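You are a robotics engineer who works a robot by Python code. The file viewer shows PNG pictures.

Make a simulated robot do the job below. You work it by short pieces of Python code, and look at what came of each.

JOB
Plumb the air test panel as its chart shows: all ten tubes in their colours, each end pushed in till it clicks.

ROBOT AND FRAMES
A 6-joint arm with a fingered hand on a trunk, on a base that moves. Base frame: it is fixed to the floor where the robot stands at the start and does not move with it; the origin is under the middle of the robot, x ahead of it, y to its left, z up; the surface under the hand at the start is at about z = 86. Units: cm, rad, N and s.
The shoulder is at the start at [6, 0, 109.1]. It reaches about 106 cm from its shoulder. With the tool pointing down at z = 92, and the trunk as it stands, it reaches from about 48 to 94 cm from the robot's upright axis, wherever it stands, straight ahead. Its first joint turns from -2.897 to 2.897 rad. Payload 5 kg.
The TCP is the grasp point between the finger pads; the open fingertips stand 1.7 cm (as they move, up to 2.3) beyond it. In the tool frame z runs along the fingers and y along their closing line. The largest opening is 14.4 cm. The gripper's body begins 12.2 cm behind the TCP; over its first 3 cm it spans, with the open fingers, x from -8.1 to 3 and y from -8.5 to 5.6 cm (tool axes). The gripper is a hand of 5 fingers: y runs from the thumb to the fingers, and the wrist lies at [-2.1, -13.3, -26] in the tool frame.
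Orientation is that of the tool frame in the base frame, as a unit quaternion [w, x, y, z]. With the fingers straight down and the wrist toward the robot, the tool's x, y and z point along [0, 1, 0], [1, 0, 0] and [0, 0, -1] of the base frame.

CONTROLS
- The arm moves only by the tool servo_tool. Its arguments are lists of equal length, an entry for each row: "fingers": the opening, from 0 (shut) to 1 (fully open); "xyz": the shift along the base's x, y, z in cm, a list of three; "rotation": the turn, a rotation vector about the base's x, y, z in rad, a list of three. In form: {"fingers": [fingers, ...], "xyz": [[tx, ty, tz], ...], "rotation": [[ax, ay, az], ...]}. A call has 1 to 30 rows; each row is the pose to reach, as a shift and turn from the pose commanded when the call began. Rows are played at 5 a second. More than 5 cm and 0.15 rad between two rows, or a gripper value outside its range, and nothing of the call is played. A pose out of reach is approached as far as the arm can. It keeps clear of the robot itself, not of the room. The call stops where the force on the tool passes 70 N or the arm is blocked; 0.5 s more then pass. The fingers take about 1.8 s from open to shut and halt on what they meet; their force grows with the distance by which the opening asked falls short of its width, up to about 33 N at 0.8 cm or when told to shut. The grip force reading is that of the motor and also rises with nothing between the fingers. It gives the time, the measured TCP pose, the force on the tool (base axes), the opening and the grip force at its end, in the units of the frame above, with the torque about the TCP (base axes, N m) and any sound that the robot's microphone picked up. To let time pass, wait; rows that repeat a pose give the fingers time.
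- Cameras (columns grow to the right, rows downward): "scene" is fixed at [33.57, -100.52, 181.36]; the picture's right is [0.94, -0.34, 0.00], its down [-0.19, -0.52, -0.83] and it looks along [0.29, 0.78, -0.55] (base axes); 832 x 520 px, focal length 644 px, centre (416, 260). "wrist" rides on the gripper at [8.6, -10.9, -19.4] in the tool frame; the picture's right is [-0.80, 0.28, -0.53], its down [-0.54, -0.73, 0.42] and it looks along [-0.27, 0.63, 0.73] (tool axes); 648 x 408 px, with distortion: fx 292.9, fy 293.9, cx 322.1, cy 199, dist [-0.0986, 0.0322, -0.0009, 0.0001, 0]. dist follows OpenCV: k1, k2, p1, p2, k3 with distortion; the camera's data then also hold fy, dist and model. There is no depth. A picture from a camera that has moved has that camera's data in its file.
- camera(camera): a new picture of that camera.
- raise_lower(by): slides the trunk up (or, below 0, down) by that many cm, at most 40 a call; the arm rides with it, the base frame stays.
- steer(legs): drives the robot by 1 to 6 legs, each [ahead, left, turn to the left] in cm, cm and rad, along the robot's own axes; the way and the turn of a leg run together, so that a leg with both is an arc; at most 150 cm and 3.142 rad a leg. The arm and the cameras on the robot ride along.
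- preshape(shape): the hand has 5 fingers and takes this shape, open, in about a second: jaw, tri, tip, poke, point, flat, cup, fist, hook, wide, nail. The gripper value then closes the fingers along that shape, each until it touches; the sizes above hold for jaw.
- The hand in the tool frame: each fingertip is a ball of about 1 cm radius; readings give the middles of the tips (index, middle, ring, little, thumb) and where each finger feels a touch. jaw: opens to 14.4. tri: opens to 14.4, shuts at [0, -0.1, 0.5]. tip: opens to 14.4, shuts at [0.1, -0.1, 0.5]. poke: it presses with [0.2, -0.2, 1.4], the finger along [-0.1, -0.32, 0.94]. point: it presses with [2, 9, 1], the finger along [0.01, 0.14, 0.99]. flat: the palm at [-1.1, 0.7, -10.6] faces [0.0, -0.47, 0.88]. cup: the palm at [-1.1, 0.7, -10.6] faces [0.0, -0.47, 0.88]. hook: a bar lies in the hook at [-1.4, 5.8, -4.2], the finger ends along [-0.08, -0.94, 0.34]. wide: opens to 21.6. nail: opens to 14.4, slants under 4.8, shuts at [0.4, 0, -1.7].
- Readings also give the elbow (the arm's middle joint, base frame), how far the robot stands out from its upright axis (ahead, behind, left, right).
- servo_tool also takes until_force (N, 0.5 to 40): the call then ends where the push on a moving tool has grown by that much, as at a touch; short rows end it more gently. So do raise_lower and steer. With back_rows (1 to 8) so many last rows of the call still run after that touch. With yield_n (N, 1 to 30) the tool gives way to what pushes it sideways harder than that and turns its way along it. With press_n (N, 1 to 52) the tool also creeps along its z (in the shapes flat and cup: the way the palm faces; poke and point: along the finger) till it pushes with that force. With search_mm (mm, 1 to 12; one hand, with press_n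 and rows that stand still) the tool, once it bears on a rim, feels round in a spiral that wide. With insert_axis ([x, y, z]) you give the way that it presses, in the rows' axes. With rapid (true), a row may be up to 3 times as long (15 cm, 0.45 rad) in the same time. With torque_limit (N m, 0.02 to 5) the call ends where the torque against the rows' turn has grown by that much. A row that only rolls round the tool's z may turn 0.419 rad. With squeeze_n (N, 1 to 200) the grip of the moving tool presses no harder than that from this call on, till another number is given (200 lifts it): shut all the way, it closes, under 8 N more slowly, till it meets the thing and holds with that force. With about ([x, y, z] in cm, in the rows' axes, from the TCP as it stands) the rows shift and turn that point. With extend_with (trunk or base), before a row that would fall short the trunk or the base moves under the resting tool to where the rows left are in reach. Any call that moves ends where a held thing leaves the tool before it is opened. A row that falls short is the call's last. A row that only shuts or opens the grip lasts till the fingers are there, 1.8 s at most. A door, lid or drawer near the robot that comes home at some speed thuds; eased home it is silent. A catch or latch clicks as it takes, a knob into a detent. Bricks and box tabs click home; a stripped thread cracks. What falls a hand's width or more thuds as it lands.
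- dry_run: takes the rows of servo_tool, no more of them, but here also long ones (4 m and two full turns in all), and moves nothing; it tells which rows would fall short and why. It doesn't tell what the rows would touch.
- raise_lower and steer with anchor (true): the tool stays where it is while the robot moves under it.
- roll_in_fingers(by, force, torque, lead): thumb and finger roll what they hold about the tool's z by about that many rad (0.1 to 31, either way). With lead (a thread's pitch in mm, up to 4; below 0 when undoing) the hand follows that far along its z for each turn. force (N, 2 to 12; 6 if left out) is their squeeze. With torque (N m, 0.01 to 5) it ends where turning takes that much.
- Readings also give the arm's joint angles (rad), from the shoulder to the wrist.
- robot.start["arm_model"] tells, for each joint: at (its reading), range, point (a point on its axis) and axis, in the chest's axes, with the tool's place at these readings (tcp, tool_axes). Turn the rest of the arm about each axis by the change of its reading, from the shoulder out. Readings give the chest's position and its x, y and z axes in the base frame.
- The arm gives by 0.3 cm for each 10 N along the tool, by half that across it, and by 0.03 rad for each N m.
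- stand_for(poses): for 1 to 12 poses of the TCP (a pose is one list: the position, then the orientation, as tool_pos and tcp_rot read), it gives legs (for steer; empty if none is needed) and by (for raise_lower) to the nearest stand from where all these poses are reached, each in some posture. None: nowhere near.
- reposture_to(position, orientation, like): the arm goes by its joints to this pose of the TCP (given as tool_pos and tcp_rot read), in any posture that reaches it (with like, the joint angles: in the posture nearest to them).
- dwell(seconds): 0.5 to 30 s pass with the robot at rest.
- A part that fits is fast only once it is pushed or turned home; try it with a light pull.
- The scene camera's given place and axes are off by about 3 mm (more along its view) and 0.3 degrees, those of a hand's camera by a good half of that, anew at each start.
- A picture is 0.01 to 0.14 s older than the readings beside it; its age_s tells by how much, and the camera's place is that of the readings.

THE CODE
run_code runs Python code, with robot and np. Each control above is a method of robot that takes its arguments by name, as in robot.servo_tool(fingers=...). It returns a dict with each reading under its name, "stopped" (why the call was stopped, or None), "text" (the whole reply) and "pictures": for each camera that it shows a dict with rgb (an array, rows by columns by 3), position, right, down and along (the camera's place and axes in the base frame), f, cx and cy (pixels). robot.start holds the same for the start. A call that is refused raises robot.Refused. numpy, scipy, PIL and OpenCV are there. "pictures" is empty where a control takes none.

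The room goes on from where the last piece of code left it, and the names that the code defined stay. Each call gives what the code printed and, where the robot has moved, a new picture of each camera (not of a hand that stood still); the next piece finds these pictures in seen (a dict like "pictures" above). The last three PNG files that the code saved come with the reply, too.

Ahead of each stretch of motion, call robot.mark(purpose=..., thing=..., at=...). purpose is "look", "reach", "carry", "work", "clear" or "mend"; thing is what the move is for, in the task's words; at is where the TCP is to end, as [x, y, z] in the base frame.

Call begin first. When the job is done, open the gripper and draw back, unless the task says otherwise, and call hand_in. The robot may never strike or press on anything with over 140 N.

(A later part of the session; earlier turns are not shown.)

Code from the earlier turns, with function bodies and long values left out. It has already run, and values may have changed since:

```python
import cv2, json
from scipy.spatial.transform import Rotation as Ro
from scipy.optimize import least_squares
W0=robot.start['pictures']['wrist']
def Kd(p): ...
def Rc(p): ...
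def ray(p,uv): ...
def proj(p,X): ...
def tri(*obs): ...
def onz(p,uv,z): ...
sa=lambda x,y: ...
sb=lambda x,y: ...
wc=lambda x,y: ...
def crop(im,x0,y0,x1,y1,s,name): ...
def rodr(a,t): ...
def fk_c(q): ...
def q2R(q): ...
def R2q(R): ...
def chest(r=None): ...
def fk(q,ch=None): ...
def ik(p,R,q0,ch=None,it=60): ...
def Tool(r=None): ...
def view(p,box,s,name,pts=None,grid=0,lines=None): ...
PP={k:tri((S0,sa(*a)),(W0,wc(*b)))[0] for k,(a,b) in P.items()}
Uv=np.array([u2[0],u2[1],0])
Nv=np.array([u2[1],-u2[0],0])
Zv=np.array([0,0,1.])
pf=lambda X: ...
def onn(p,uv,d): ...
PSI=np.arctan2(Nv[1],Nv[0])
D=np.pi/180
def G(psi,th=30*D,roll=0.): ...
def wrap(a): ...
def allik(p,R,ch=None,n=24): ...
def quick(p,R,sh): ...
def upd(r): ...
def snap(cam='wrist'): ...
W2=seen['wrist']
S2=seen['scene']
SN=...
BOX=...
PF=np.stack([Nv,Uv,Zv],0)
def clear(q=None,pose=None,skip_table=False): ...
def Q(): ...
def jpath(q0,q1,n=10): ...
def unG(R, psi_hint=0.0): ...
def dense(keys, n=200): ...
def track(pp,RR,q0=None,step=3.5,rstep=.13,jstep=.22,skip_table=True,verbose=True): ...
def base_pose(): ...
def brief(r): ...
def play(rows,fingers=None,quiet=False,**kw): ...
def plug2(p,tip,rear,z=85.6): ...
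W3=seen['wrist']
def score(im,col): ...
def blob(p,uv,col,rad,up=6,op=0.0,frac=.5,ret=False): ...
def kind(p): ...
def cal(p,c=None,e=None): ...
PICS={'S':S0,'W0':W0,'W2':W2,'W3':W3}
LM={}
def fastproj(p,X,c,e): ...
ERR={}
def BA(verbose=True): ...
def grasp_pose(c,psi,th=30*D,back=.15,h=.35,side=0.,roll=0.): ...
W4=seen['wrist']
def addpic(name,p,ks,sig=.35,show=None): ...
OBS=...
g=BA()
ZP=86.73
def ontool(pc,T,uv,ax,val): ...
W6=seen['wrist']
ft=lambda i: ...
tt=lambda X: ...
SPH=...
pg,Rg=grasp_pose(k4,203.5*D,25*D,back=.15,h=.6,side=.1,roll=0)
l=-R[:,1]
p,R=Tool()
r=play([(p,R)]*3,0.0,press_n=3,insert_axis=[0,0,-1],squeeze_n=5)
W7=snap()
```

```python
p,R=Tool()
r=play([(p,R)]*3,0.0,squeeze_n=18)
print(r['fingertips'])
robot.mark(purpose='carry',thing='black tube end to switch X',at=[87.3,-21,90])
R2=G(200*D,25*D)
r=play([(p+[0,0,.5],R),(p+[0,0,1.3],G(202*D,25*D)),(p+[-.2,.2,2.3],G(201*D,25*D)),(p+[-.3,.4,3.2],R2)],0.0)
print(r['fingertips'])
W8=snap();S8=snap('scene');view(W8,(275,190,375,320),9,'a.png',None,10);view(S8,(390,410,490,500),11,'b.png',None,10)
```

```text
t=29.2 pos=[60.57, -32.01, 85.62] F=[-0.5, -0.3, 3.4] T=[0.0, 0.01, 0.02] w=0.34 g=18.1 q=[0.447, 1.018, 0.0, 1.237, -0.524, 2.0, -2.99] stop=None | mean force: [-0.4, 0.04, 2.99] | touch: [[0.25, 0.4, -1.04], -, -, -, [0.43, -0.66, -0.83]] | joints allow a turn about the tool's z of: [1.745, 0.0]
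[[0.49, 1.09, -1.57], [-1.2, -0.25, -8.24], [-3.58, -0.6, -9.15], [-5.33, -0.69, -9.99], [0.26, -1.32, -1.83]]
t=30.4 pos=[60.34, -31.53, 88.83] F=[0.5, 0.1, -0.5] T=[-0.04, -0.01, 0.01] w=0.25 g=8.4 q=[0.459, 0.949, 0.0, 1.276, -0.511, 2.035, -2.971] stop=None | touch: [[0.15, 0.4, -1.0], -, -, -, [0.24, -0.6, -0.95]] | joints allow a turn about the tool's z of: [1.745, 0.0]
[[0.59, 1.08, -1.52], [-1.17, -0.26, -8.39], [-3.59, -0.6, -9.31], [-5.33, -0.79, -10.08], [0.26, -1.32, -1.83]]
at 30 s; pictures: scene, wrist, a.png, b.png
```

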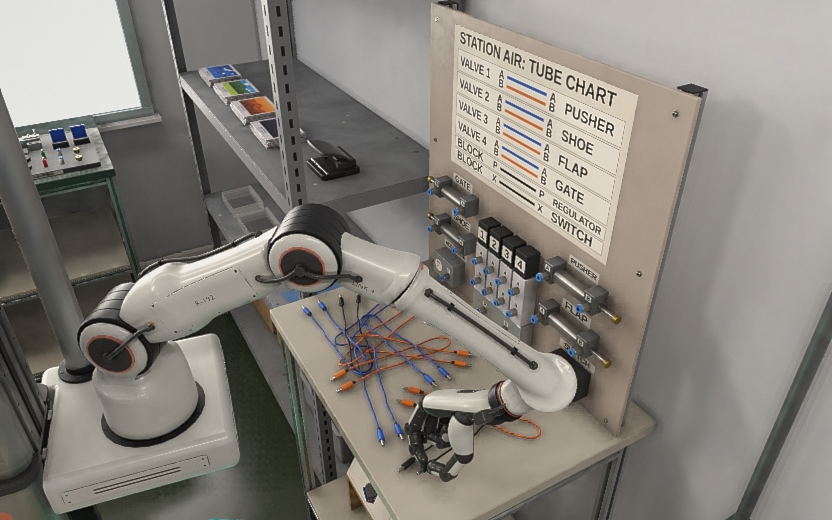

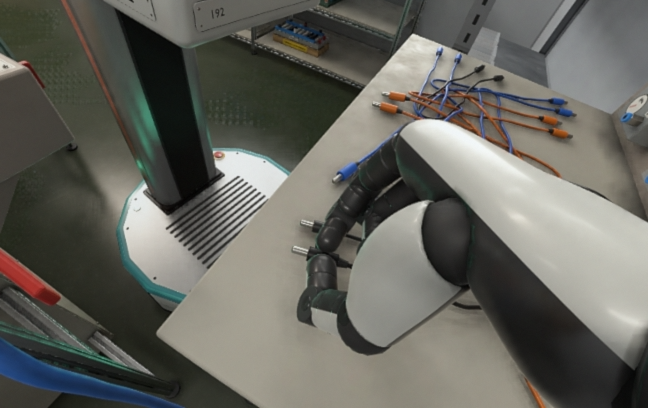

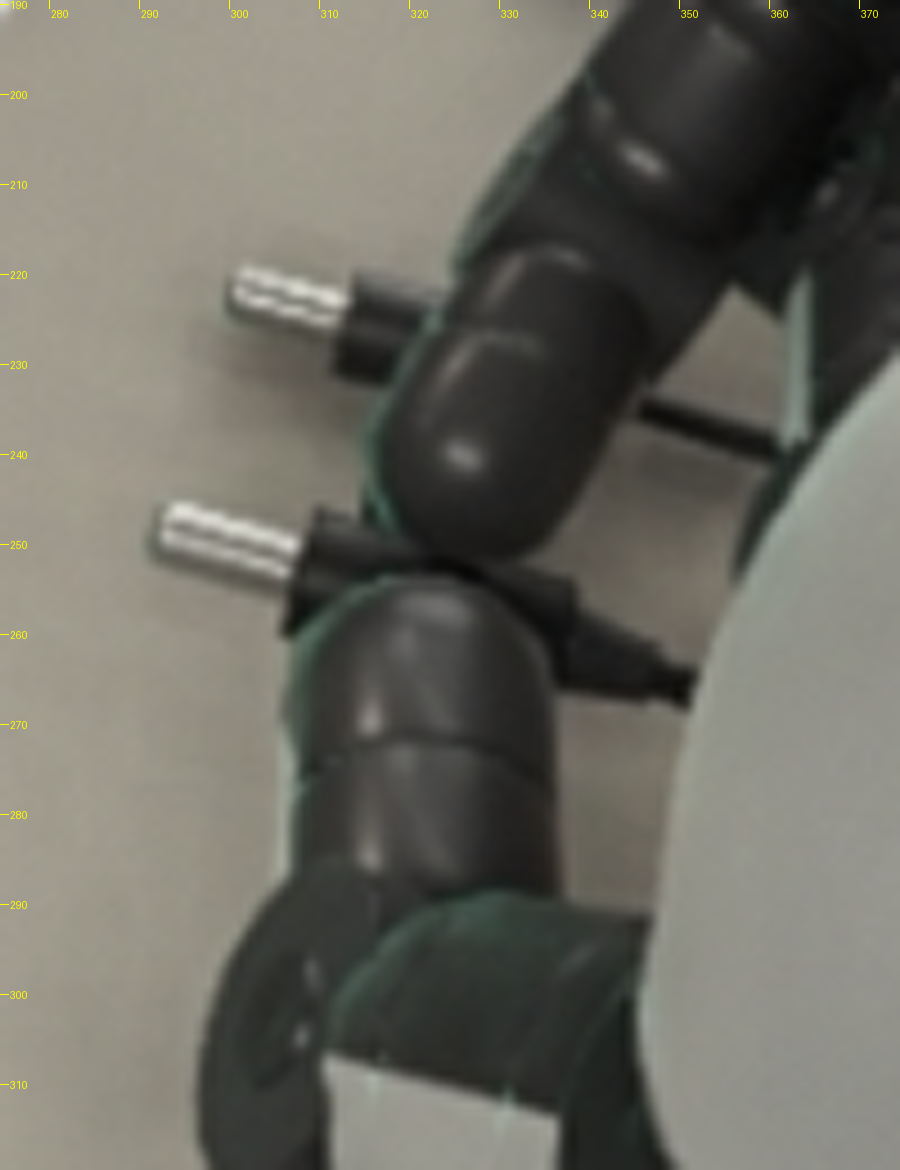

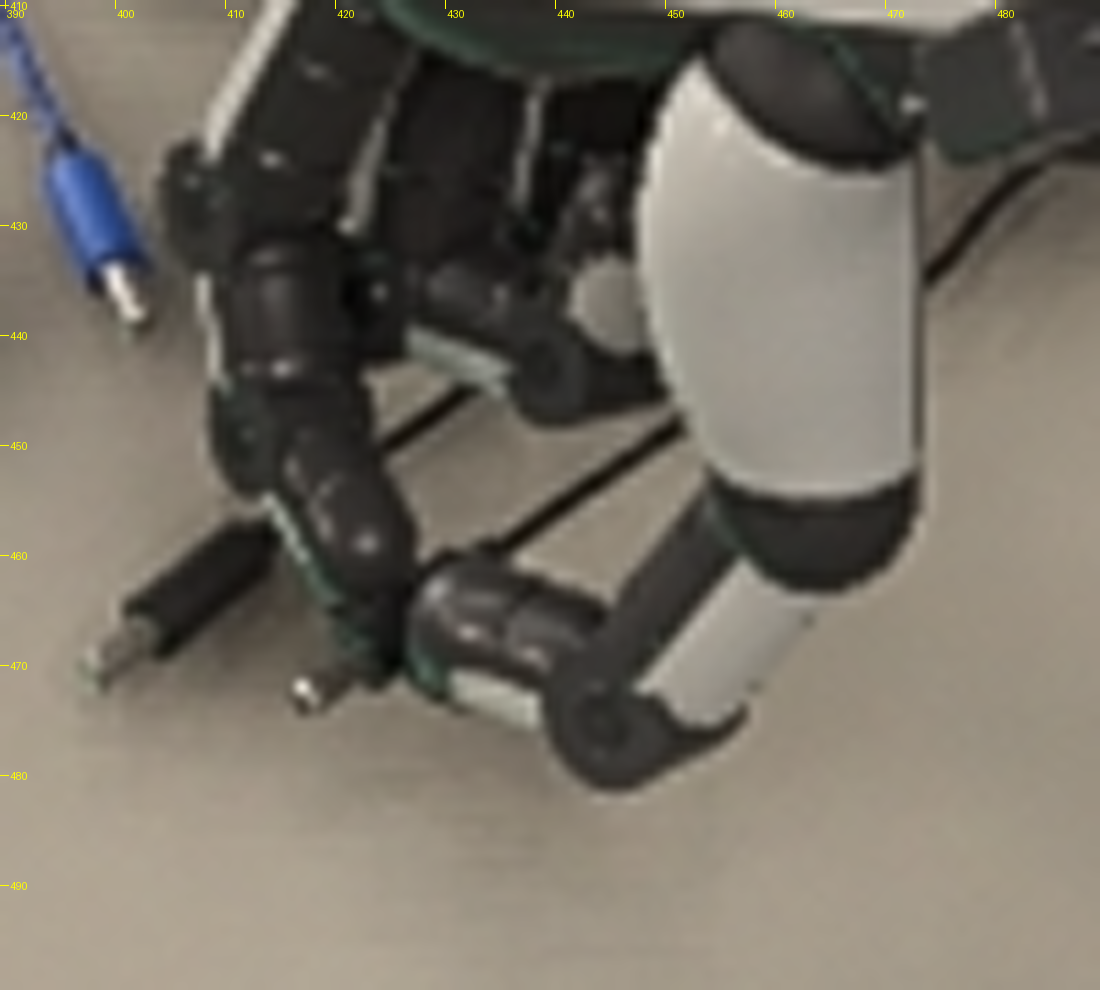

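```python
W7c=cal(W7);T7=W7['tool']
for uv in [(291.2,248.5),(307.3,253.2),(346.5,263.7)]: print((onz(W7c,uv,ZP)-T7[0])@T7[1])
# plug model: s measured from the tip end backwards
LT,LS,LR,RT,RS=1.2,2.4,0.8,0.3,0.6
def outline(pc,tip,d):
    out=[]
    for s0,s1,r0,r1 in ((0,LT,RT,RT),(LT,LT+LS,RS,RS),(LT+LS,LT+LS+LR,.42,.28)):
        e1=np.cross(d,Zv if abs(d[2])<.9 else Nv);e1/=np.linalg.norm(e1);e2=np.cross(d,e1);a=np.linspace(0,2*np.pi,24)[:,None]
        X=np.vstack([tip-s*d+r*(np.cos(a)*e1+np.sin(a)*e2) for s,r in((s0,r0),(s1,r1))])
        h=cv2.convexHull(proj(pc,X).astype(np.float32)).reshape(-1,2); out.append(np.vstack([h,h[:1]]))
    return out
def fitplug(obs,prior=None):
    # obs: (picture, s, uv, sigma); gives tip and direction in the tool frame
    def mk(x): return x[:3],np.array([np.cos(x[3])*np.cos(x[4]),np.sin(x[4]),np.sin(x[3])*np.cos(x[4])])
    def res(x):
        t,d=mk(x);o=[]
        for p,s,uv,sg in obs:
            P0,R0=p['tool'];o+=list((proj(cal(p),P0+R0@(t-s*d))-uv)/sg)
        c=t-d*((t-PC)@d); o+=list((c-PC)/.07); o+=[(x[3]-(prior or(25*D,0))[0])/.2,(x[4]-(prior or(0,0))[1])/.08]
        return o
    s=least_squares(res,[2.3,-.1,0,.44,0]);t,d=mk(s.x)
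    print('tip',t,'dir',d,'pitch,yaw',s.x[3:]/D,'res',s.fun);return t,d
PC=np.array([.14,-.1,-1.08])
tipT,dirT=fitplug([(W8,0,(291.4,248),.5),(W8,LT,(307.6,253.2),.5),(W8,4.4,(346.8,265),.6),(S8,0,(417,472.8),.5)])
p,R=Tool()
view(W8,(275,220,365,290),12,'a.png',None,10,outline(cal(W8),p+R@tipT,R@dirT));view(S8,(400,440,460,490),16,'b.png',None,10,outline(cal(S8),p+R@tipT,R@dirT))
```

```text
[ 2.35 -0.17 -0.11]
[ 1.18 -0.1  -0.66]
[-1.65  0.16 -1.97]
tip [ 2.25 -0.22 -0.15] dir [ 0.91 -0.05  0.4 ] pitch,yaw [23.82 -2.73] res [ 1.16  0.52 -1.35 -0.63  0.17  0.15  0.   -0.21 -0.02 -0.11  0.03 -0.1  -0.59]
at 30 s; pictures: a.png, b.png
```

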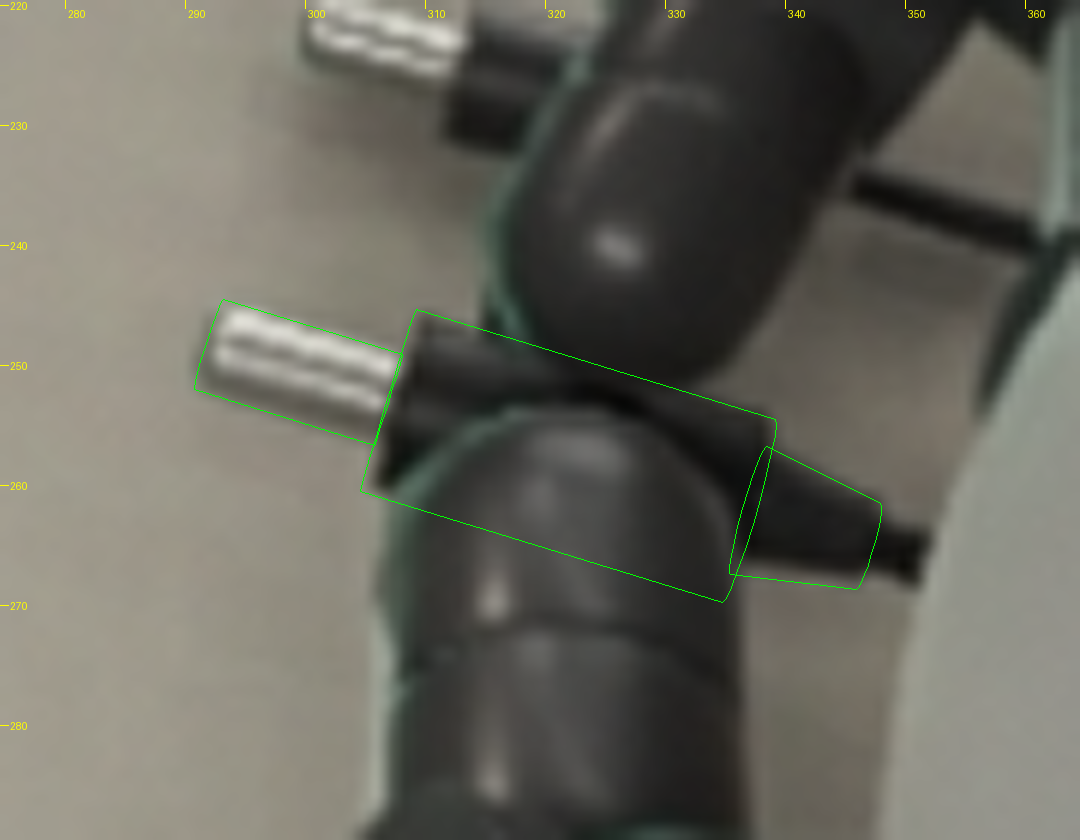

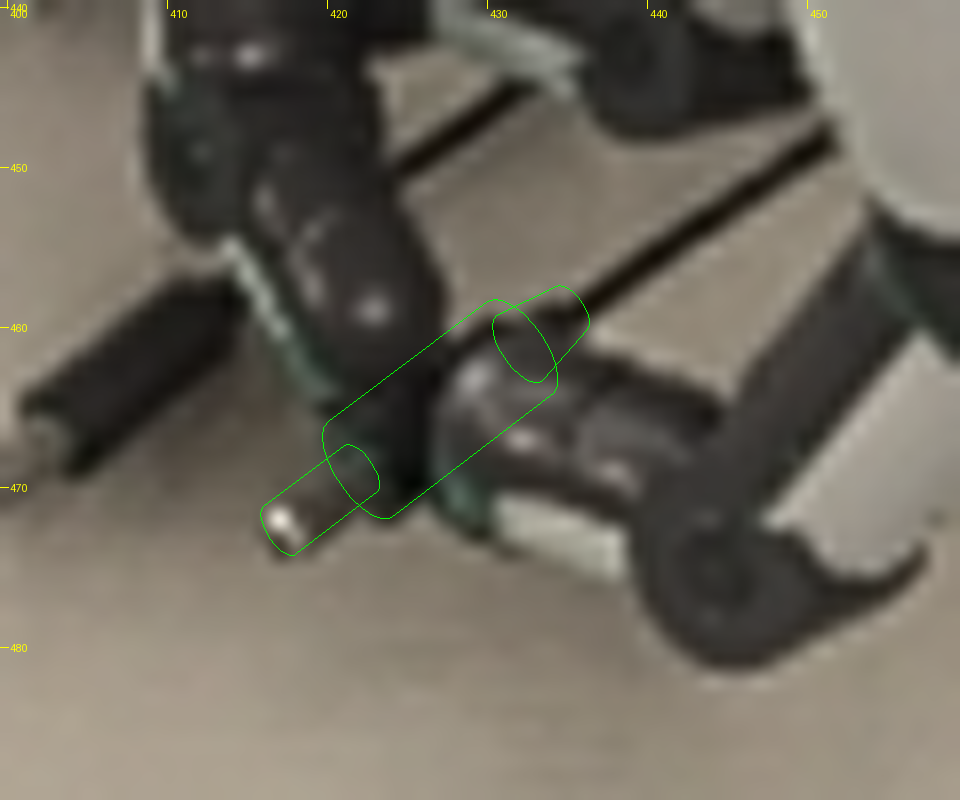

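```python
LT,LS,RS=1.3,2.3,0.55; ZP=86.70
def setframe(psi):
    global PSI,Nv,Uv,PF
    PSI=psi;Nv=np.array([np.cos(psi),np.sin(psi),0]);Uv=np.cross(Zv,Nv);PF=np.stack([Nv,Uv,Zv],0)
setframe(g[2]); BOX['parts']=((85.05,-46.5,88),(92,15.5,116));BOX['panel']=((90.8,-51,85),(95,20,156))
FACE=0.15
def face(k): return LM[k]-FACE*Nv
def align(a,b):
    v=np.cross(a,b);s=np.linalg.norm(v)
    return np.eye(3) if s<1e-9 else rodr(v,np.arctan2(s,a@b))
def Rplug(dT,psi,roll):
    d=np.array([np.cos(psi),np.sin(psi),0]); R=G(psi,np.arctan2(dT[2],dT[0]),0); return rodr(d,roll)@align(R@dT,d)@R
def ins_pose(k,gap,roll,tT=None,dT=None,off=(0,0)):
    tT=tipT if tT is None else tT; dT=dirT if dT is None else dT
    R=Rplug(dT,PSI,roll); return face(k)-gap*Nv+off[0]*Uv+off[1]*Zv-R@tT,R
tipT,dirT=fitplug([(W8,0,(291.4,248),.5),(W8,LT,(307.6,253.2),.5),(W8,4.4,(346.8,265),.6),(S8,0,(417,472.8),.5)])
pe,Re=ins_pose('sw',1.5,15*D)
p0,R0=base_pose()
for bump in (15,25,35):
    keys=[(p0,R0),(np.array([63,-30,93.]),Rplug(dirT,160*D,8*D)),(np.array([70,-28,95.]),Rplug(dirT,100*D,bump*D)),(np.array([78,-24.5,93.5]),Rplug(dirT,40*D,bump*D)),(pe-2.5*Nv+[0,0,.3],Re),(pe,Re)]
    rows,info=track(*dense(keys))
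print(clear(pose=ins_pose('sw',-1.3,15*D),skip_table=True))
```

```text
tip [ 2.28 -0.21 -0.12] dir [ 0.91 -0.04  0.41] pitch,yaw [24.46 -2.38] res [ 0.29  0.24  0.25 -0.14 -0.49 -0.04 -0.36  0.07  0.06 -0.22 -0.16 -0.05 -0.52]
{'ok': True, 'n': 34, 'lim': 0.03, 'minj6': 0.24, 'clear': (0.8, 'parts:cam'), 'qend': array([ 0.1 ,  0.61,  0.  ,  1.74, -0.91,  0.54,  2.04])}
{'ok': True, 'n': 34, 'lim': 0.03, 'minj6': 0.37, 'clear': (0.8, 'parts:cam'), 'qend': array([ 0.1 ,  0.61,  0.  ,  1.74, -0.91,  0.54,  2.04])}
{'ok': True, 'n': 34, 'lim': 0.03, 'minj6': 0.42, 'clear': (0.8, 'parts:cam'), 'qend': array([ 0.1 ,  0.61,  0.  ,  1.74, -0.91,  0.54,  2.04])}
(-2.0, 'parts:cam')
at 30 s; pictures: none, as the robot has not moved
```

```python
S2c=cal(S2);W2c=cal(W2)
for n,(a,b) in {'lab1':(sa(362,420),(40+797/4,50+404/4)),'lab4':(sa(549,575),(40+1063/4,50+537/4)),'gateAlab':(sa(265,265),(40+637/4,50+251/4)),'Plab':(sa(374,772),(40+738/4,50+596/4)),'reg dial':(sa(143,572),(40+361/4,50+434/4)),'sw dial':(sa(786,1169),(40+1159/4,50+786/4)),'GATE':(sa(265,167),(40+547/4,50+88/4))}.items():
    X,e=tri((S2c,a),(W2c,b));print(n,pf(X),e)
def boxl(pc,Wp,lo,hi):
    R=Rc(Wp);cs=np.array([[x,y,z] for x in(lo[0],hi[0]) for y in(lo[1],hi[1]) for z in(lo[2],hi[2])]);uv=proj(pc,Wp['position']+cs@R.T)
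    return [uv[[i,j]] for i in range(8) for j in range(i) if bin(i^j).count('1')==1]
u0=proj(cal(S8),W8['position']);view(S8,(u0[0]-30,u0[1]-30,u0[0]+40,u0[1]+30),14,'a.png',{'c':u0},10,boxl(cal(S8),W8,(-1.1,-1.1,-2.2),(1.1,1.1,0)))
```

```text
lab1 [ 86.78  -9.11 110.48] [0.11, 0.11]
lab4 [ 86.82 -22.3  110.33] [0.05, 0.05]
gateAlab [ 86.9   -1.11 114.17] [0.11, 0.11]
Plab [ 86.87 -11.61  93.36] [0.08, 0.08]
reg dial [86.84  8.29 92.65] [0.05, 0.05]
sw dial [ 86.87 -39.68  92.66] [0.04, 0.04]
GATE [ 90.49   4.39 115.73] [0.01, 0.01]
at 30 s; pictures: a.png
```

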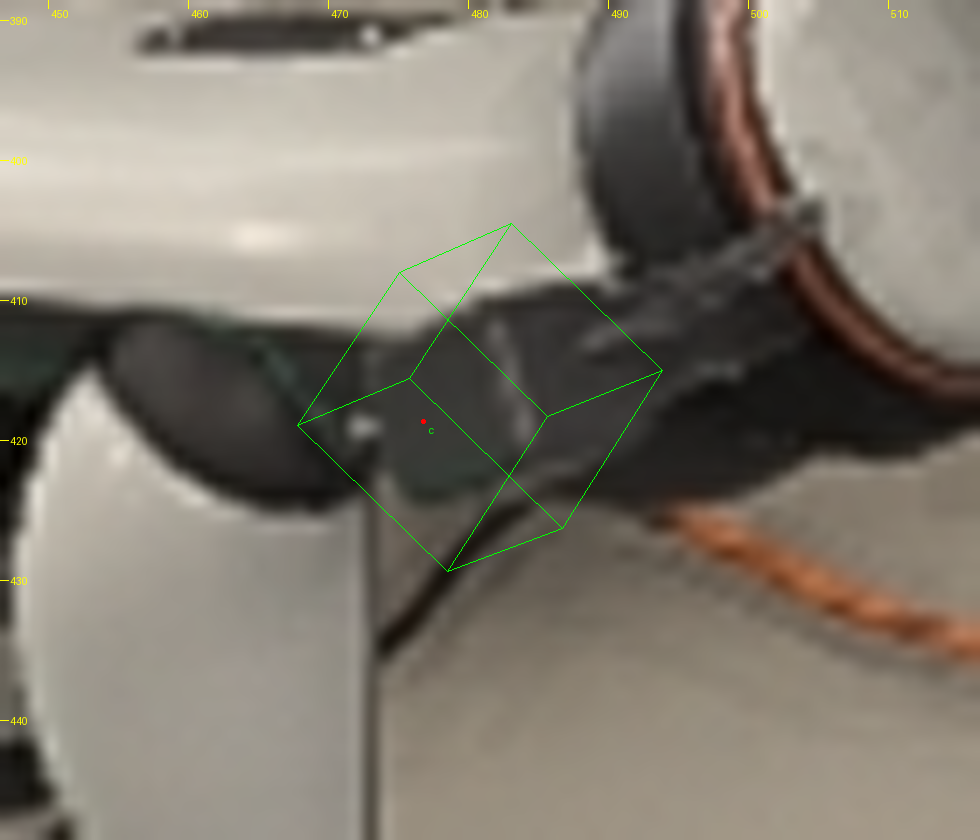

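```python
SPH[14]=(8.75,-11.2,-19.8,1.6)
BOX['parts']=((86.8,-46.5,88),(92,15.5,116));BOX['panel']=((90.5,-51,85),(95,20,156))
DONE=set()
def clear(q=None,pose=None,skip_table=False,all_=False):
    if q is not None:
        p,R,pts,_=fk(q); c=p+SPH[:,:3]@R.T; rad=SPH[:,3]
        c=np.vstack([c]+[pts[3]+(pts[4]-pts[3])*t for t in (0,.3,.55,.8)]);rad=np.r_[rad,5,4.5,4.5,4.5]
    else:
        p,R=pose; c=p+SPH[:,:3]@R.T; rad=SPH[:,3]
    c=c@PF.T; out=[]
    for k,(lo,hi) in BOX.items():
        e=np.maximum(np.array(lo)-c,c-np.array(hi)); d=np.linalg.norm(np.maximum(e,0),axis=1)+np.minimum(e.max(1),0)-rad
        if skip_table and k=='table': d[:2]=99
        i=d.argmin(); out.append((round(float(d[i]),1),k+':'+SN[i]))
    for k in PP:
        f=PF@face(k); rr=np.hypot(c[:,1]-f[1],c[:,2]-f[2])
        d=np.hypot(np.maximum(rr-.8,0),np.maximum(f[0]-c[:,0],0))-rad
        if k in DONE: d=np.minimum(d,np.hypot(np.maximum(rr-.55,0),np.maximum(f[0]-3.1-c[:,0],0))-rad)
        if skip_table and rr[:2].max()<2.5: d[:2]=99
        i=d.argmin(); out.append((round(float(d[i]),1),k+':'+SN[i]))
    return sorted(out)[:4] if all_ else min(out)
pe,Re=ins_pose('sw',1.5,28*D)
print(clear(pose=ins_pose('sw',-1.3,28*D),skip_table=True,all_=True))
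keys=[(p0,R0),(np.array([63,-30,93.]),Rplug(dirT,160*D,8*D)),(np.array([70,-28,95.]),Rplug(dirT,100*D,32*D)),(np.array([78,-24.5,93.5]),Rplug(dirT,40*D,36*D)),(pe-2.5*Nv+[0,0,.3],Re),(pe,Re)]
rows,info=track(*dense(keys))
if info['ok'] and info['minj6']>.25 and info['clear'][0]>.8:
    r=play(rows,0.0);print(r['fingertips'])
```

```text
[(0.7, 'parts:cam'), (1.8, 'flapA:thb3'), (2.6, 'sw:idx2'), (2.9, 'flapB:palm1')]
{'ok': True, 'n': 32, 'lim': 0.03, 'minj6': 0.5, 'clear': (3.5, 'parts:cam'), 'qend': array([ 0.19,  0.63,  0.  ,  1.67, -0.32,  0.55,  1.49])}
t=34.2 pos=[70.35, -27.73, 94.81] F=[-0.5, -0.1, 0.2] T=[-0.01, 0.02, 0.01] w=0.24 g=8.6 q=[0.494, 0.696, 0.0, 1.45, 0.002, 1.302, -0.899] stop=None | touch: [[0.34, 0.41, -0.9], -, -, -, [0.4, -0.62, -0.86]] | joints allow a turn about the tool's z of: [2.094, -1.396]
t=37.9 pos=[86.07, -20.7, 90.72] F=[-0.9, -0.1, 0.4] T=[0.02, 0.01, 0.01] w=0.27 g=8.1 q=[0.195, 0.635, 0.0, 1.677, -0.305, 0.541, 1.471] stop=None | touch: [[0.21, 0.45, -0.9], -, -, -, [0.32, -0.59, -1.12]] | joints allow a turn about the tool's z of: [2.094, -0.349]
[[0.51, 1.09, -1.59], [-1.17, -0.26, -8.39], [-3.59, -0.6, -9.31], [-5.33, -0.79, -10.08], [0.26, -1.32, -1.83]]
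at 38 s; pictures: scene, wrist
```

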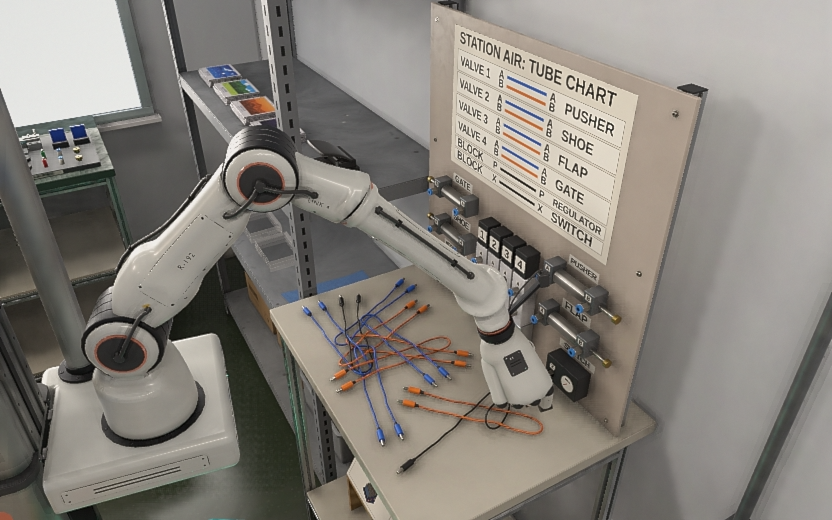

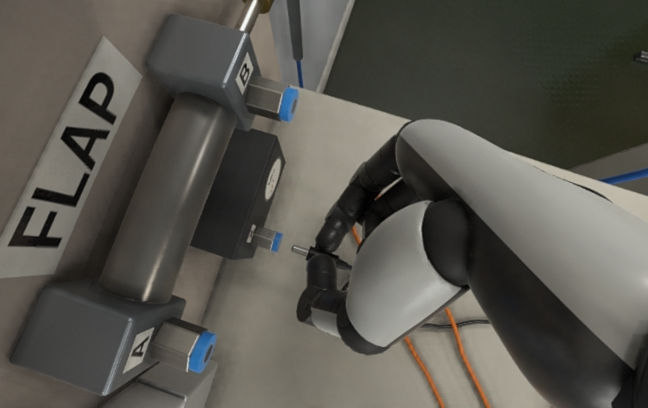

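```python
W9=seen['wrist'];W9['tool']=Tool();S9=seen['scene'];S9['tool']=Tool()
RC_,HC=0.7,0.35
def cyl(pc,c,d,r,s0,s1):
    e1=np.cross(d,Zv);e1/=np.linalg.norm(e1);e2=np.cross(d,e1);a=np.linspace(0,2*np.pi,32)[:,None]
    X=np.vstack([c+s*d+r*(np.cos(a)*e1+np.sin(a)*e2) for s in(s0,s1)])
    h=cv2.convexHull(proj(pc,X).astype(np.float32)).reshape(-1,2); return np.vstack([h,h[:1]])
def collar(pc,k): return [cyl(pc,LM[k],Nv,RC_,-HC/2,HC/2)]
p,R=Tool();Wc=cal(W9)
view(W9,(245,215,360,290),11,'a.png',{'sw':proj(Wc,LM['sw'])},10,outline(Wc,p+R@tipT,R@dirT)+collar(Wc,'sw'))
view(W9,(130,70,330,390),4,'b.png',{k:proj(Wc,LM[k]) for k in('flapA','flapB')},10,collar(Wc,'flapA')+collar(Wc,'flapB'))
view(S9,(470,330,600,440),9,'c.png',None,10,outline(cal(S9),p+R@tipT,R@dirT))
```

```text
at 38 s; pictures: a.png, b.png, c.png
```

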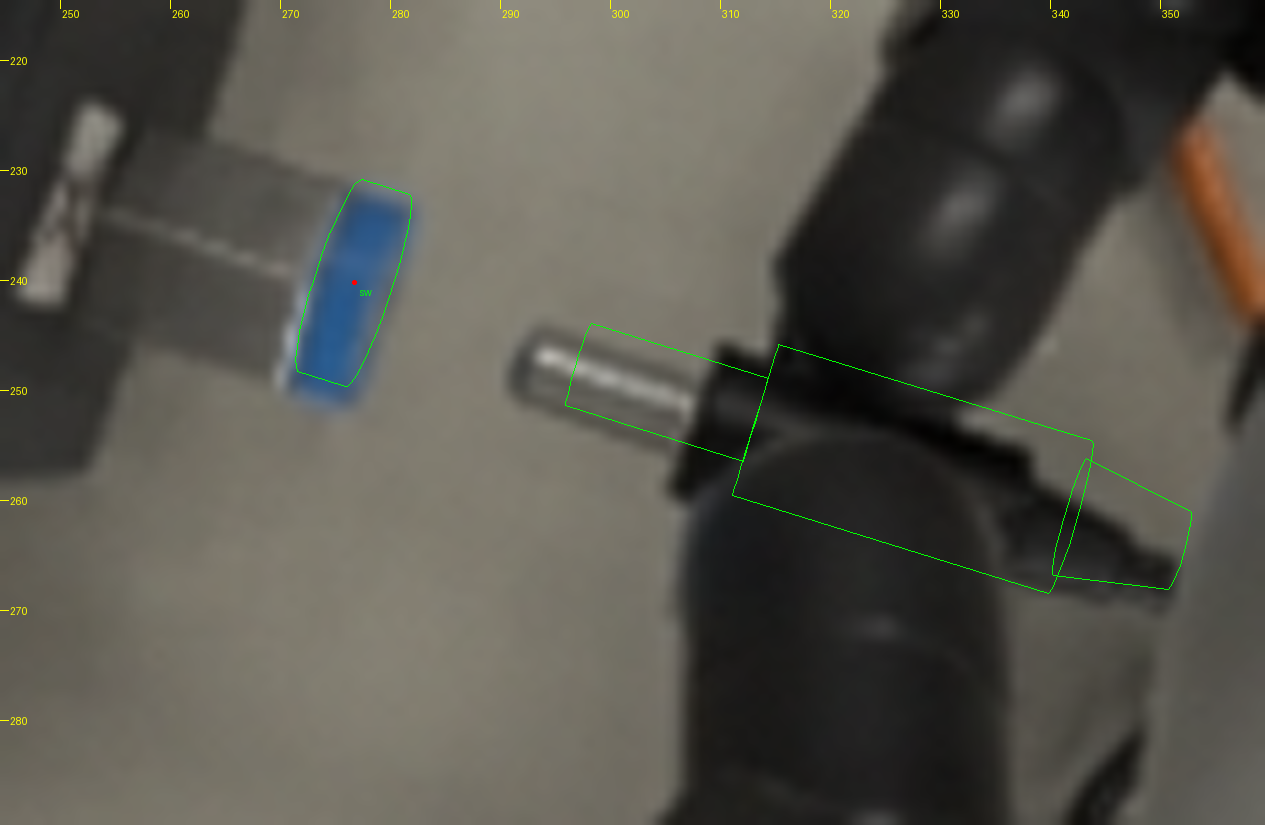

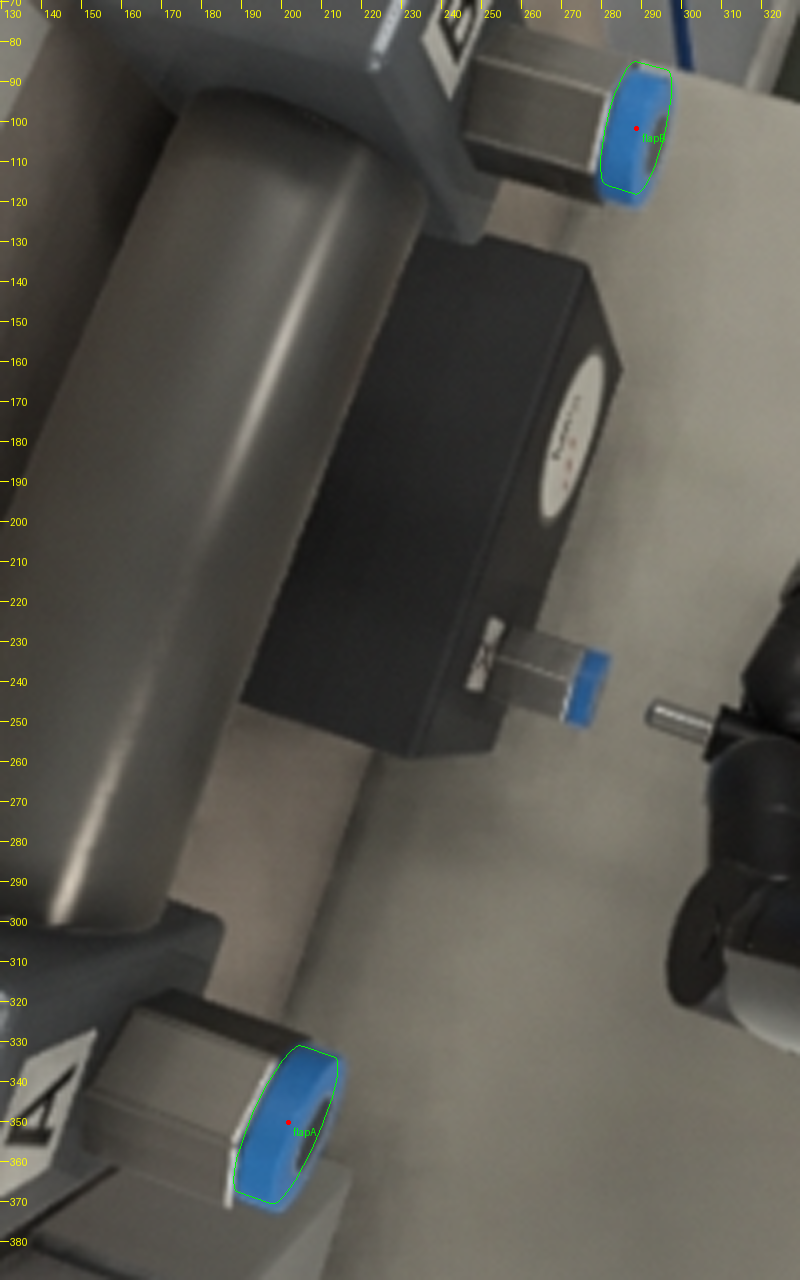

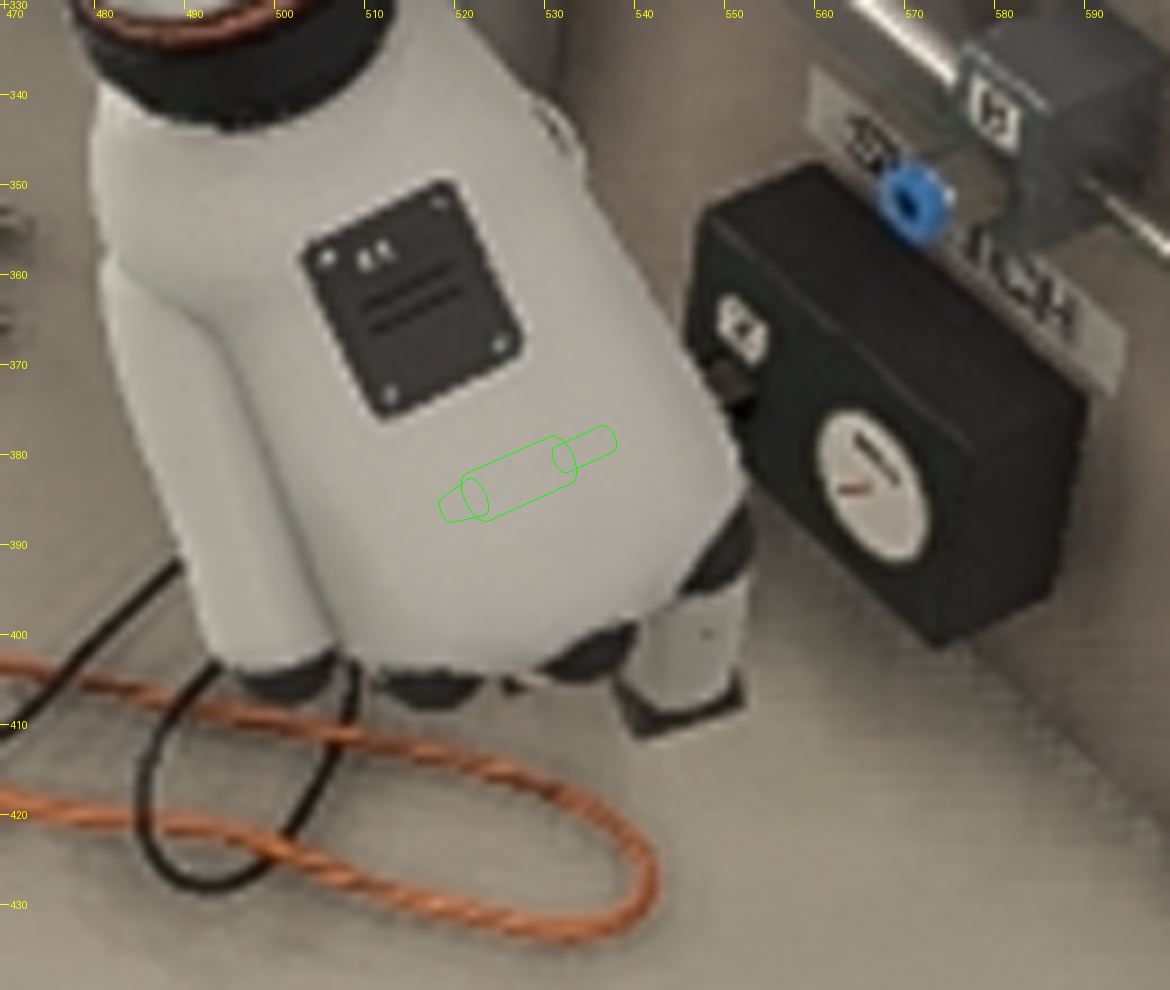

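```python
for n,Wp in dict(W0=W0,W2=W2,W3=W3,W4=W4,W6=W6,W7=W7,W8=W8,W9=W9).items():
    P0,R0=Wp['tool'];print(n,(Wp['position']-P0)@R0,Ro.from_matrix(R0.T@Rc(Wp)).as_rotvec()*57.3,Wp['age_s'])
rr=robot.camera(camera='wrist');print(rr['text'],rr.keys());Wn=rr['pictures']['wrist'];print(Wn['position'],W9['position'],pe)
```

```text
W0 [  8.65 -10.72 -19.4 ] [-34.94  45.99 142.31] 0.021
W2 [  8.59 -10.73 -19.53] [-35.1   46.02 142.19] 0.045
W3 [  8.37 -10.9  -19.49] [-35.22  46.08 142.33] 0.04
W4 [  8.48 -10.7  -19.41] [-35.19  45.68 142.25] 0.023
W6 [  8.35 -10.95 -19.57] [-35.05  45.93 142.17] 0.033
W7 [  8.47 -10.71 -19.6 ] [-34.97  45.78 142.17] 0.048
W8 [  8.35 -10.76 -19.45] [-34.93  46.05 142.28] 0.03
W9 [  8.74 -10.97 -19.32] [-35.02  45.93 142.13] 0.025
taken dict_keys(['stopped', 'text', 'taken', 'pictures'])
[ 86.49 -21.04 114.59] [ 86.49 -21.04 114.59] [ 86.1  -20.76  90.85]
at 38 s; pictures: none, as the robot has not moved
```

```python
MP=np.array([8.58,-10.87,-19.42]);MR=Ro.from_rotvec(np.array([-35.04,45.92,142.23])/57.3).as_matrix()
def toolof(Wp,e=None):
    Wp=Wp.get('raw',Wp);R=Rc(Wp);pos=np.array(Wp['position'],float)
    if e is not None: pos=pos+e[:3];R=Ro.from_rotvec(e[3:]).as_matrix()@R
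    Rt=R@MR.T; return pos-Rt@MP,Rt
for Wp in (W7,W8,W9): Wp['tool']=toolof(Wp)
RC_,HC=0.75,0.4
def addports(name,p,ks):
    PICS[name]=p; pc=cal(p); pts={}
    OBS[:]=[o for o in OBS if o[0]!=name]
    for k in ks:
        z=(LM[k]-pc['position'])@pc['along']; sc_=p['f']/z
        b=blob(p,proj(pc,LM[k]),'blue',max(3,.6*sc_),up=4)
        if not b: print('miss',k);continue
        m=cv2.moments(collar(pc,k)[0]); bias=np.array([m['m10'],m['m01']])/m['m00']-proj(pc,LM[k])
        print(k,b[0]-bias-proj(pc,LM[k]),'area ratio %.2f'%(b[1]/abs(m['m00'])))
        if .7<b[1]/abs(m['m00'])<1.45: OBS.append((name,k,b[0]-bias,.3+.012*sc_))
addports('W9',W9,['sw','flapA','flapB'])
g=BA();setframe(g[2])
for k in PP: print(k,pf(LM[k]),end='; ')
tipT,dirT=fitplug([(W8,0,(291.4,248),.5),(W8,LT,(307.6,253.2),.5),(W8,4.4,(346.8,265),.6),(S8,0,(417,472.8),.5),(W9,0,(291.3,247.7),.5),(W9,LT,(307.6,253),.5)])
def status(name,k):
    P0,R0=toolof(PICS[name],ERR.get(name)); t=P0+R0@tipT; d=R0@dirT
    e=PF@(t-face(k)); print('tip rel port (n,u,z)',e,'dir yaw,pitch',np.degrees([np.arcsin(d@Uv),np.arcsin(d[2])])); return e
e=status('W9','sw')
Wc=cal(W9,e=ERR['W9']);p,R=toolof(W9,ERR['W9'])
view(W9,(245,215,360,290),11,'a.png',{'sw':proj(Wc,face('sw'))},10,outline(Wc,p+R@tipT,R@dirT)+collar(Wc,'sw')+[proj(Wc,[face('sw'),face('sw')-6*Nv])])
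```

```text
sw [-0.43  1.35] area ratio 0.83
flapA [0.5  0.82] area ratio 0.90
flapB [-0.56  2.3 ] area ratio 0.86
wrist [-0.17 -0.09 -0.02] [-0.38  0.07 -0.08] scene [-0.03 -0.06  0.15] [ 0.28 -0.06  0.05] zplug,nport,psi [86.75 85.19] 9.477875492170817
S 40 0.16 [-0.  0.  0.] [ 0. -0.  0.] []
W0 25 0.14 [-0.01 -0.01  0.03] [-0.01 -0.02 -0.03] []
W2 28 0.11 [ 0.01  0.01 -0.04] [ 0.03 -0.02 -0.05] []
W3 9 0.18 [-0.07 -0.01  0.01] [ 0.02 -0.01  0.13] []
W4 11 0.15 [ 0.06  0.01 -0.02] [-0.02 -0.05  0.01] []
W9 3 0.1 [ 0.   -0.01  0.01] [-0.01  0.   -0.01] []
gateB [ 85.19  10.   112.49]; gateA [ 85.19  -0.99 112.49]; shoeB [ 85.2    9.98 102.51]; shoeA [ 85.2   -0.99 102.51]; reg [85.2   4.02 91.83]; 1A [ 85.19  -8.86 104.  ]; 1B [85.19 -8.87 98.49]; 2A [ 85.19 -13.28 104.  ]; 2B [ 85.19 -13.3   98.49]; P [ 85.19 -11.46  91.8 ]; X [ 85.2  -19.48  91.8 ]; sw [ 85.2  -34.98  91.83]; 3A [ 85.2  -17.69 104.  ]; 3B [ 85.19 -17.69  98.49]; 4A [ 85.2  -22.09 104.  ]; 4B [ 85.2  -22.09  98.49]; pushA [ 85.19 -29.89 112.49]; pushB [ 85.2  -40.97 112.49]; flapA [ 85.18 -30.   102.5 ]; flapB [ 85.19 -40.96 102.5 ]; tip [ 2.54 -0.37 -0.23] dir [ 0.94 -0.08  0.34] pitch,yaw [20.21 -4.49] res [ 0.35 -0.16  0.37 -0.4  -1.27 -0.29 -0.7   1.06  0.55  0.44  0.37 -0.    0.08 -0.96 -0.43 -0.42 -0.98]
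tip rel port (n,u,z) [-1.13  0.11  0.18] dir yaw,pitch [0.14 4.88]
at 38 s; pictures: a.png
```

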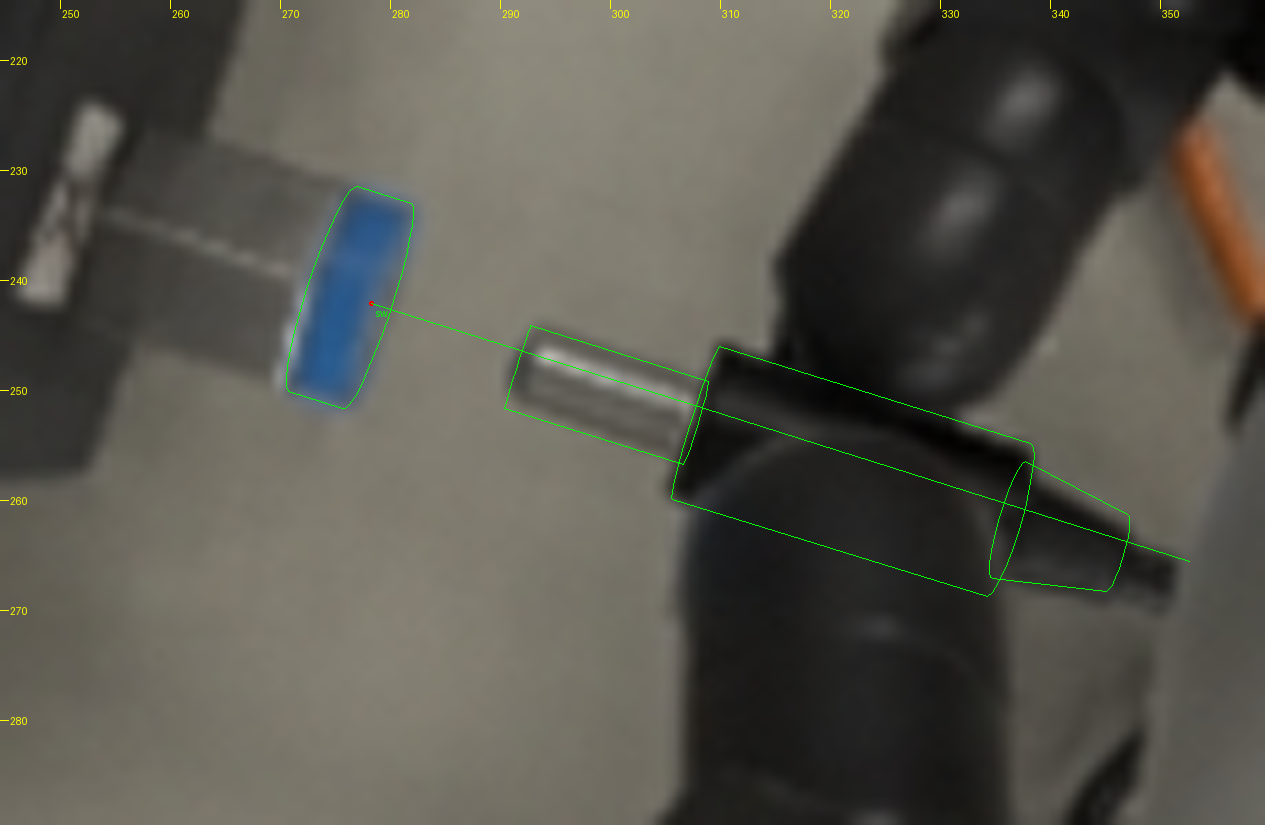

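```python
MEAS=[(W0['position'],Tool(robot.start))]+[(Wp['position'],Wp['tool']) for Wp in(W2,W3,W4,W6)]+[(W7['position'],T7),(W8['position'],S8['tool']),(W9['position'],S9['tool'])]
A_=np.vstack([np.hstack([np.eye(3),T[1]]) for c,T in MEAS]+[np.hstack([np.zeros((3,3)),2*np.eye(3)])]);b_=np.concatenate([c-T[0] for c,T in MEAS]+[2*np.array([8.6,-10.9,-19.4])])
x=np.linalg.lstsq(A_,b_,rcond=None)[0];print(x,(A_@x-b_).std())
BIAS=x[:3];MP=x[3:]
for Wp in (W7,W8,W9): Wp['tool']=toolof(Wp)
S8['tool']=W8['tool']
W7c=cal(W7);Tt=W7['tool']
for uv in [(291.2,248.5),(307.3,253.2),(346.5,263.7)]: print((onz(W7c,uv,86.72)-Tt[0])@Tt[1])
tipT,dirT=fitplug([(W8,0,(291.4,248),.5),(W8,LT,(307.6,253.2),.5),(W8,4.4,(346.8,265),.6),(S8,0,(417,472.8),.5),(W9,0,(291.3,247.7),.5),(W9,LT,(307.6,253),.5)])
e=status('W9','sw')
```

```text
[  0.15   0.11   0.03   8.56 -10.87 -19.4 ] 0.06929994802064299
[ 2.44 -0.27  0.08]
[ 1.27 -0.2  -0.46]
[-1.57  0.05 -1.78]
tip [ 2.49 -0.3  -0.08] dir [ 0.92 -0.05  0.39] pitch,yaw [23.26 -3.05] res [ 0.28 -0.05  0.17 -0.42 -0.99 -0.34 -0.62  0.07  0.48  0.55  0.17 -0.02 -0.03 -0.96 -0.07 -0.15 -0.67]
tip rel port (n,u,z) [-1.12  0.11  0.02] dir yaw,pitch [0.3  1.52]
at 38 s; pictures: none, as the robot has not moved
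```

```python
robot.mark(purpose='work',thing='black tube end into switch X',at=(pe+2.5*Nv).tolist())
pc,Rcmd=base_pose(); lat=-e[1]*Uv-e[2]*Zv
p_face=pc+lat-e[0]*Nv
r=play([(p_face+s*Nv,Rcmd) for s in (-.7,-.35,-.1,.1,.3,.5,.7,.9,1.1,1.3,1.5)],0.0,until_force=5)
print('depth',(Tool()[0]-p_face)@PF.T,'F',PF@r['ft_force'],r['fingertips'])
W10=snap();view(W10,(255,215,360,290),11,'a.png',None,10,outline(cal(W10),toolof(W10)[0]+toolof(W10)[1]@tipT,toolof(W10)[1]@dirT))
```

```text
t=40.1 pos=[87.77, -20.39, 90.58] F=[0.4, 1.5, 0.3] T=[0.01, 0.02, 0.04] w=0.26 g=17.3 q=[0.188, 0.67, 0.0, 1.618, -0.309, 0.567, 1.468] stop=stopped in row 9: the force on the tool changed by as much as was asked; the commanded pose now lies on the row's line, as far along as the tool got | touch: [[0.39, 0.41, -0.78], -, -, -, [0.39, -0.71, -0.83]] | joints allow a turn about the tool's z of: [1.571, -0.349] | stopped in row 9: the force on the tool changed by as much as was asked; the commanded pose now lies on the row's line, as far along as the tool got
depth [ 0.59  0.21 -0.25] F [0.64 1.41 0.3 ] [[0.6, 1.07, -1.55], [-1.17, -0.26, -8.39], [-3.59, -0.6, -9.31], [-5.33, -0.79, -10.08], [0.31, -1.38, -1.67]]
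at 40 s; pictures: scene, wrist, a.png
```

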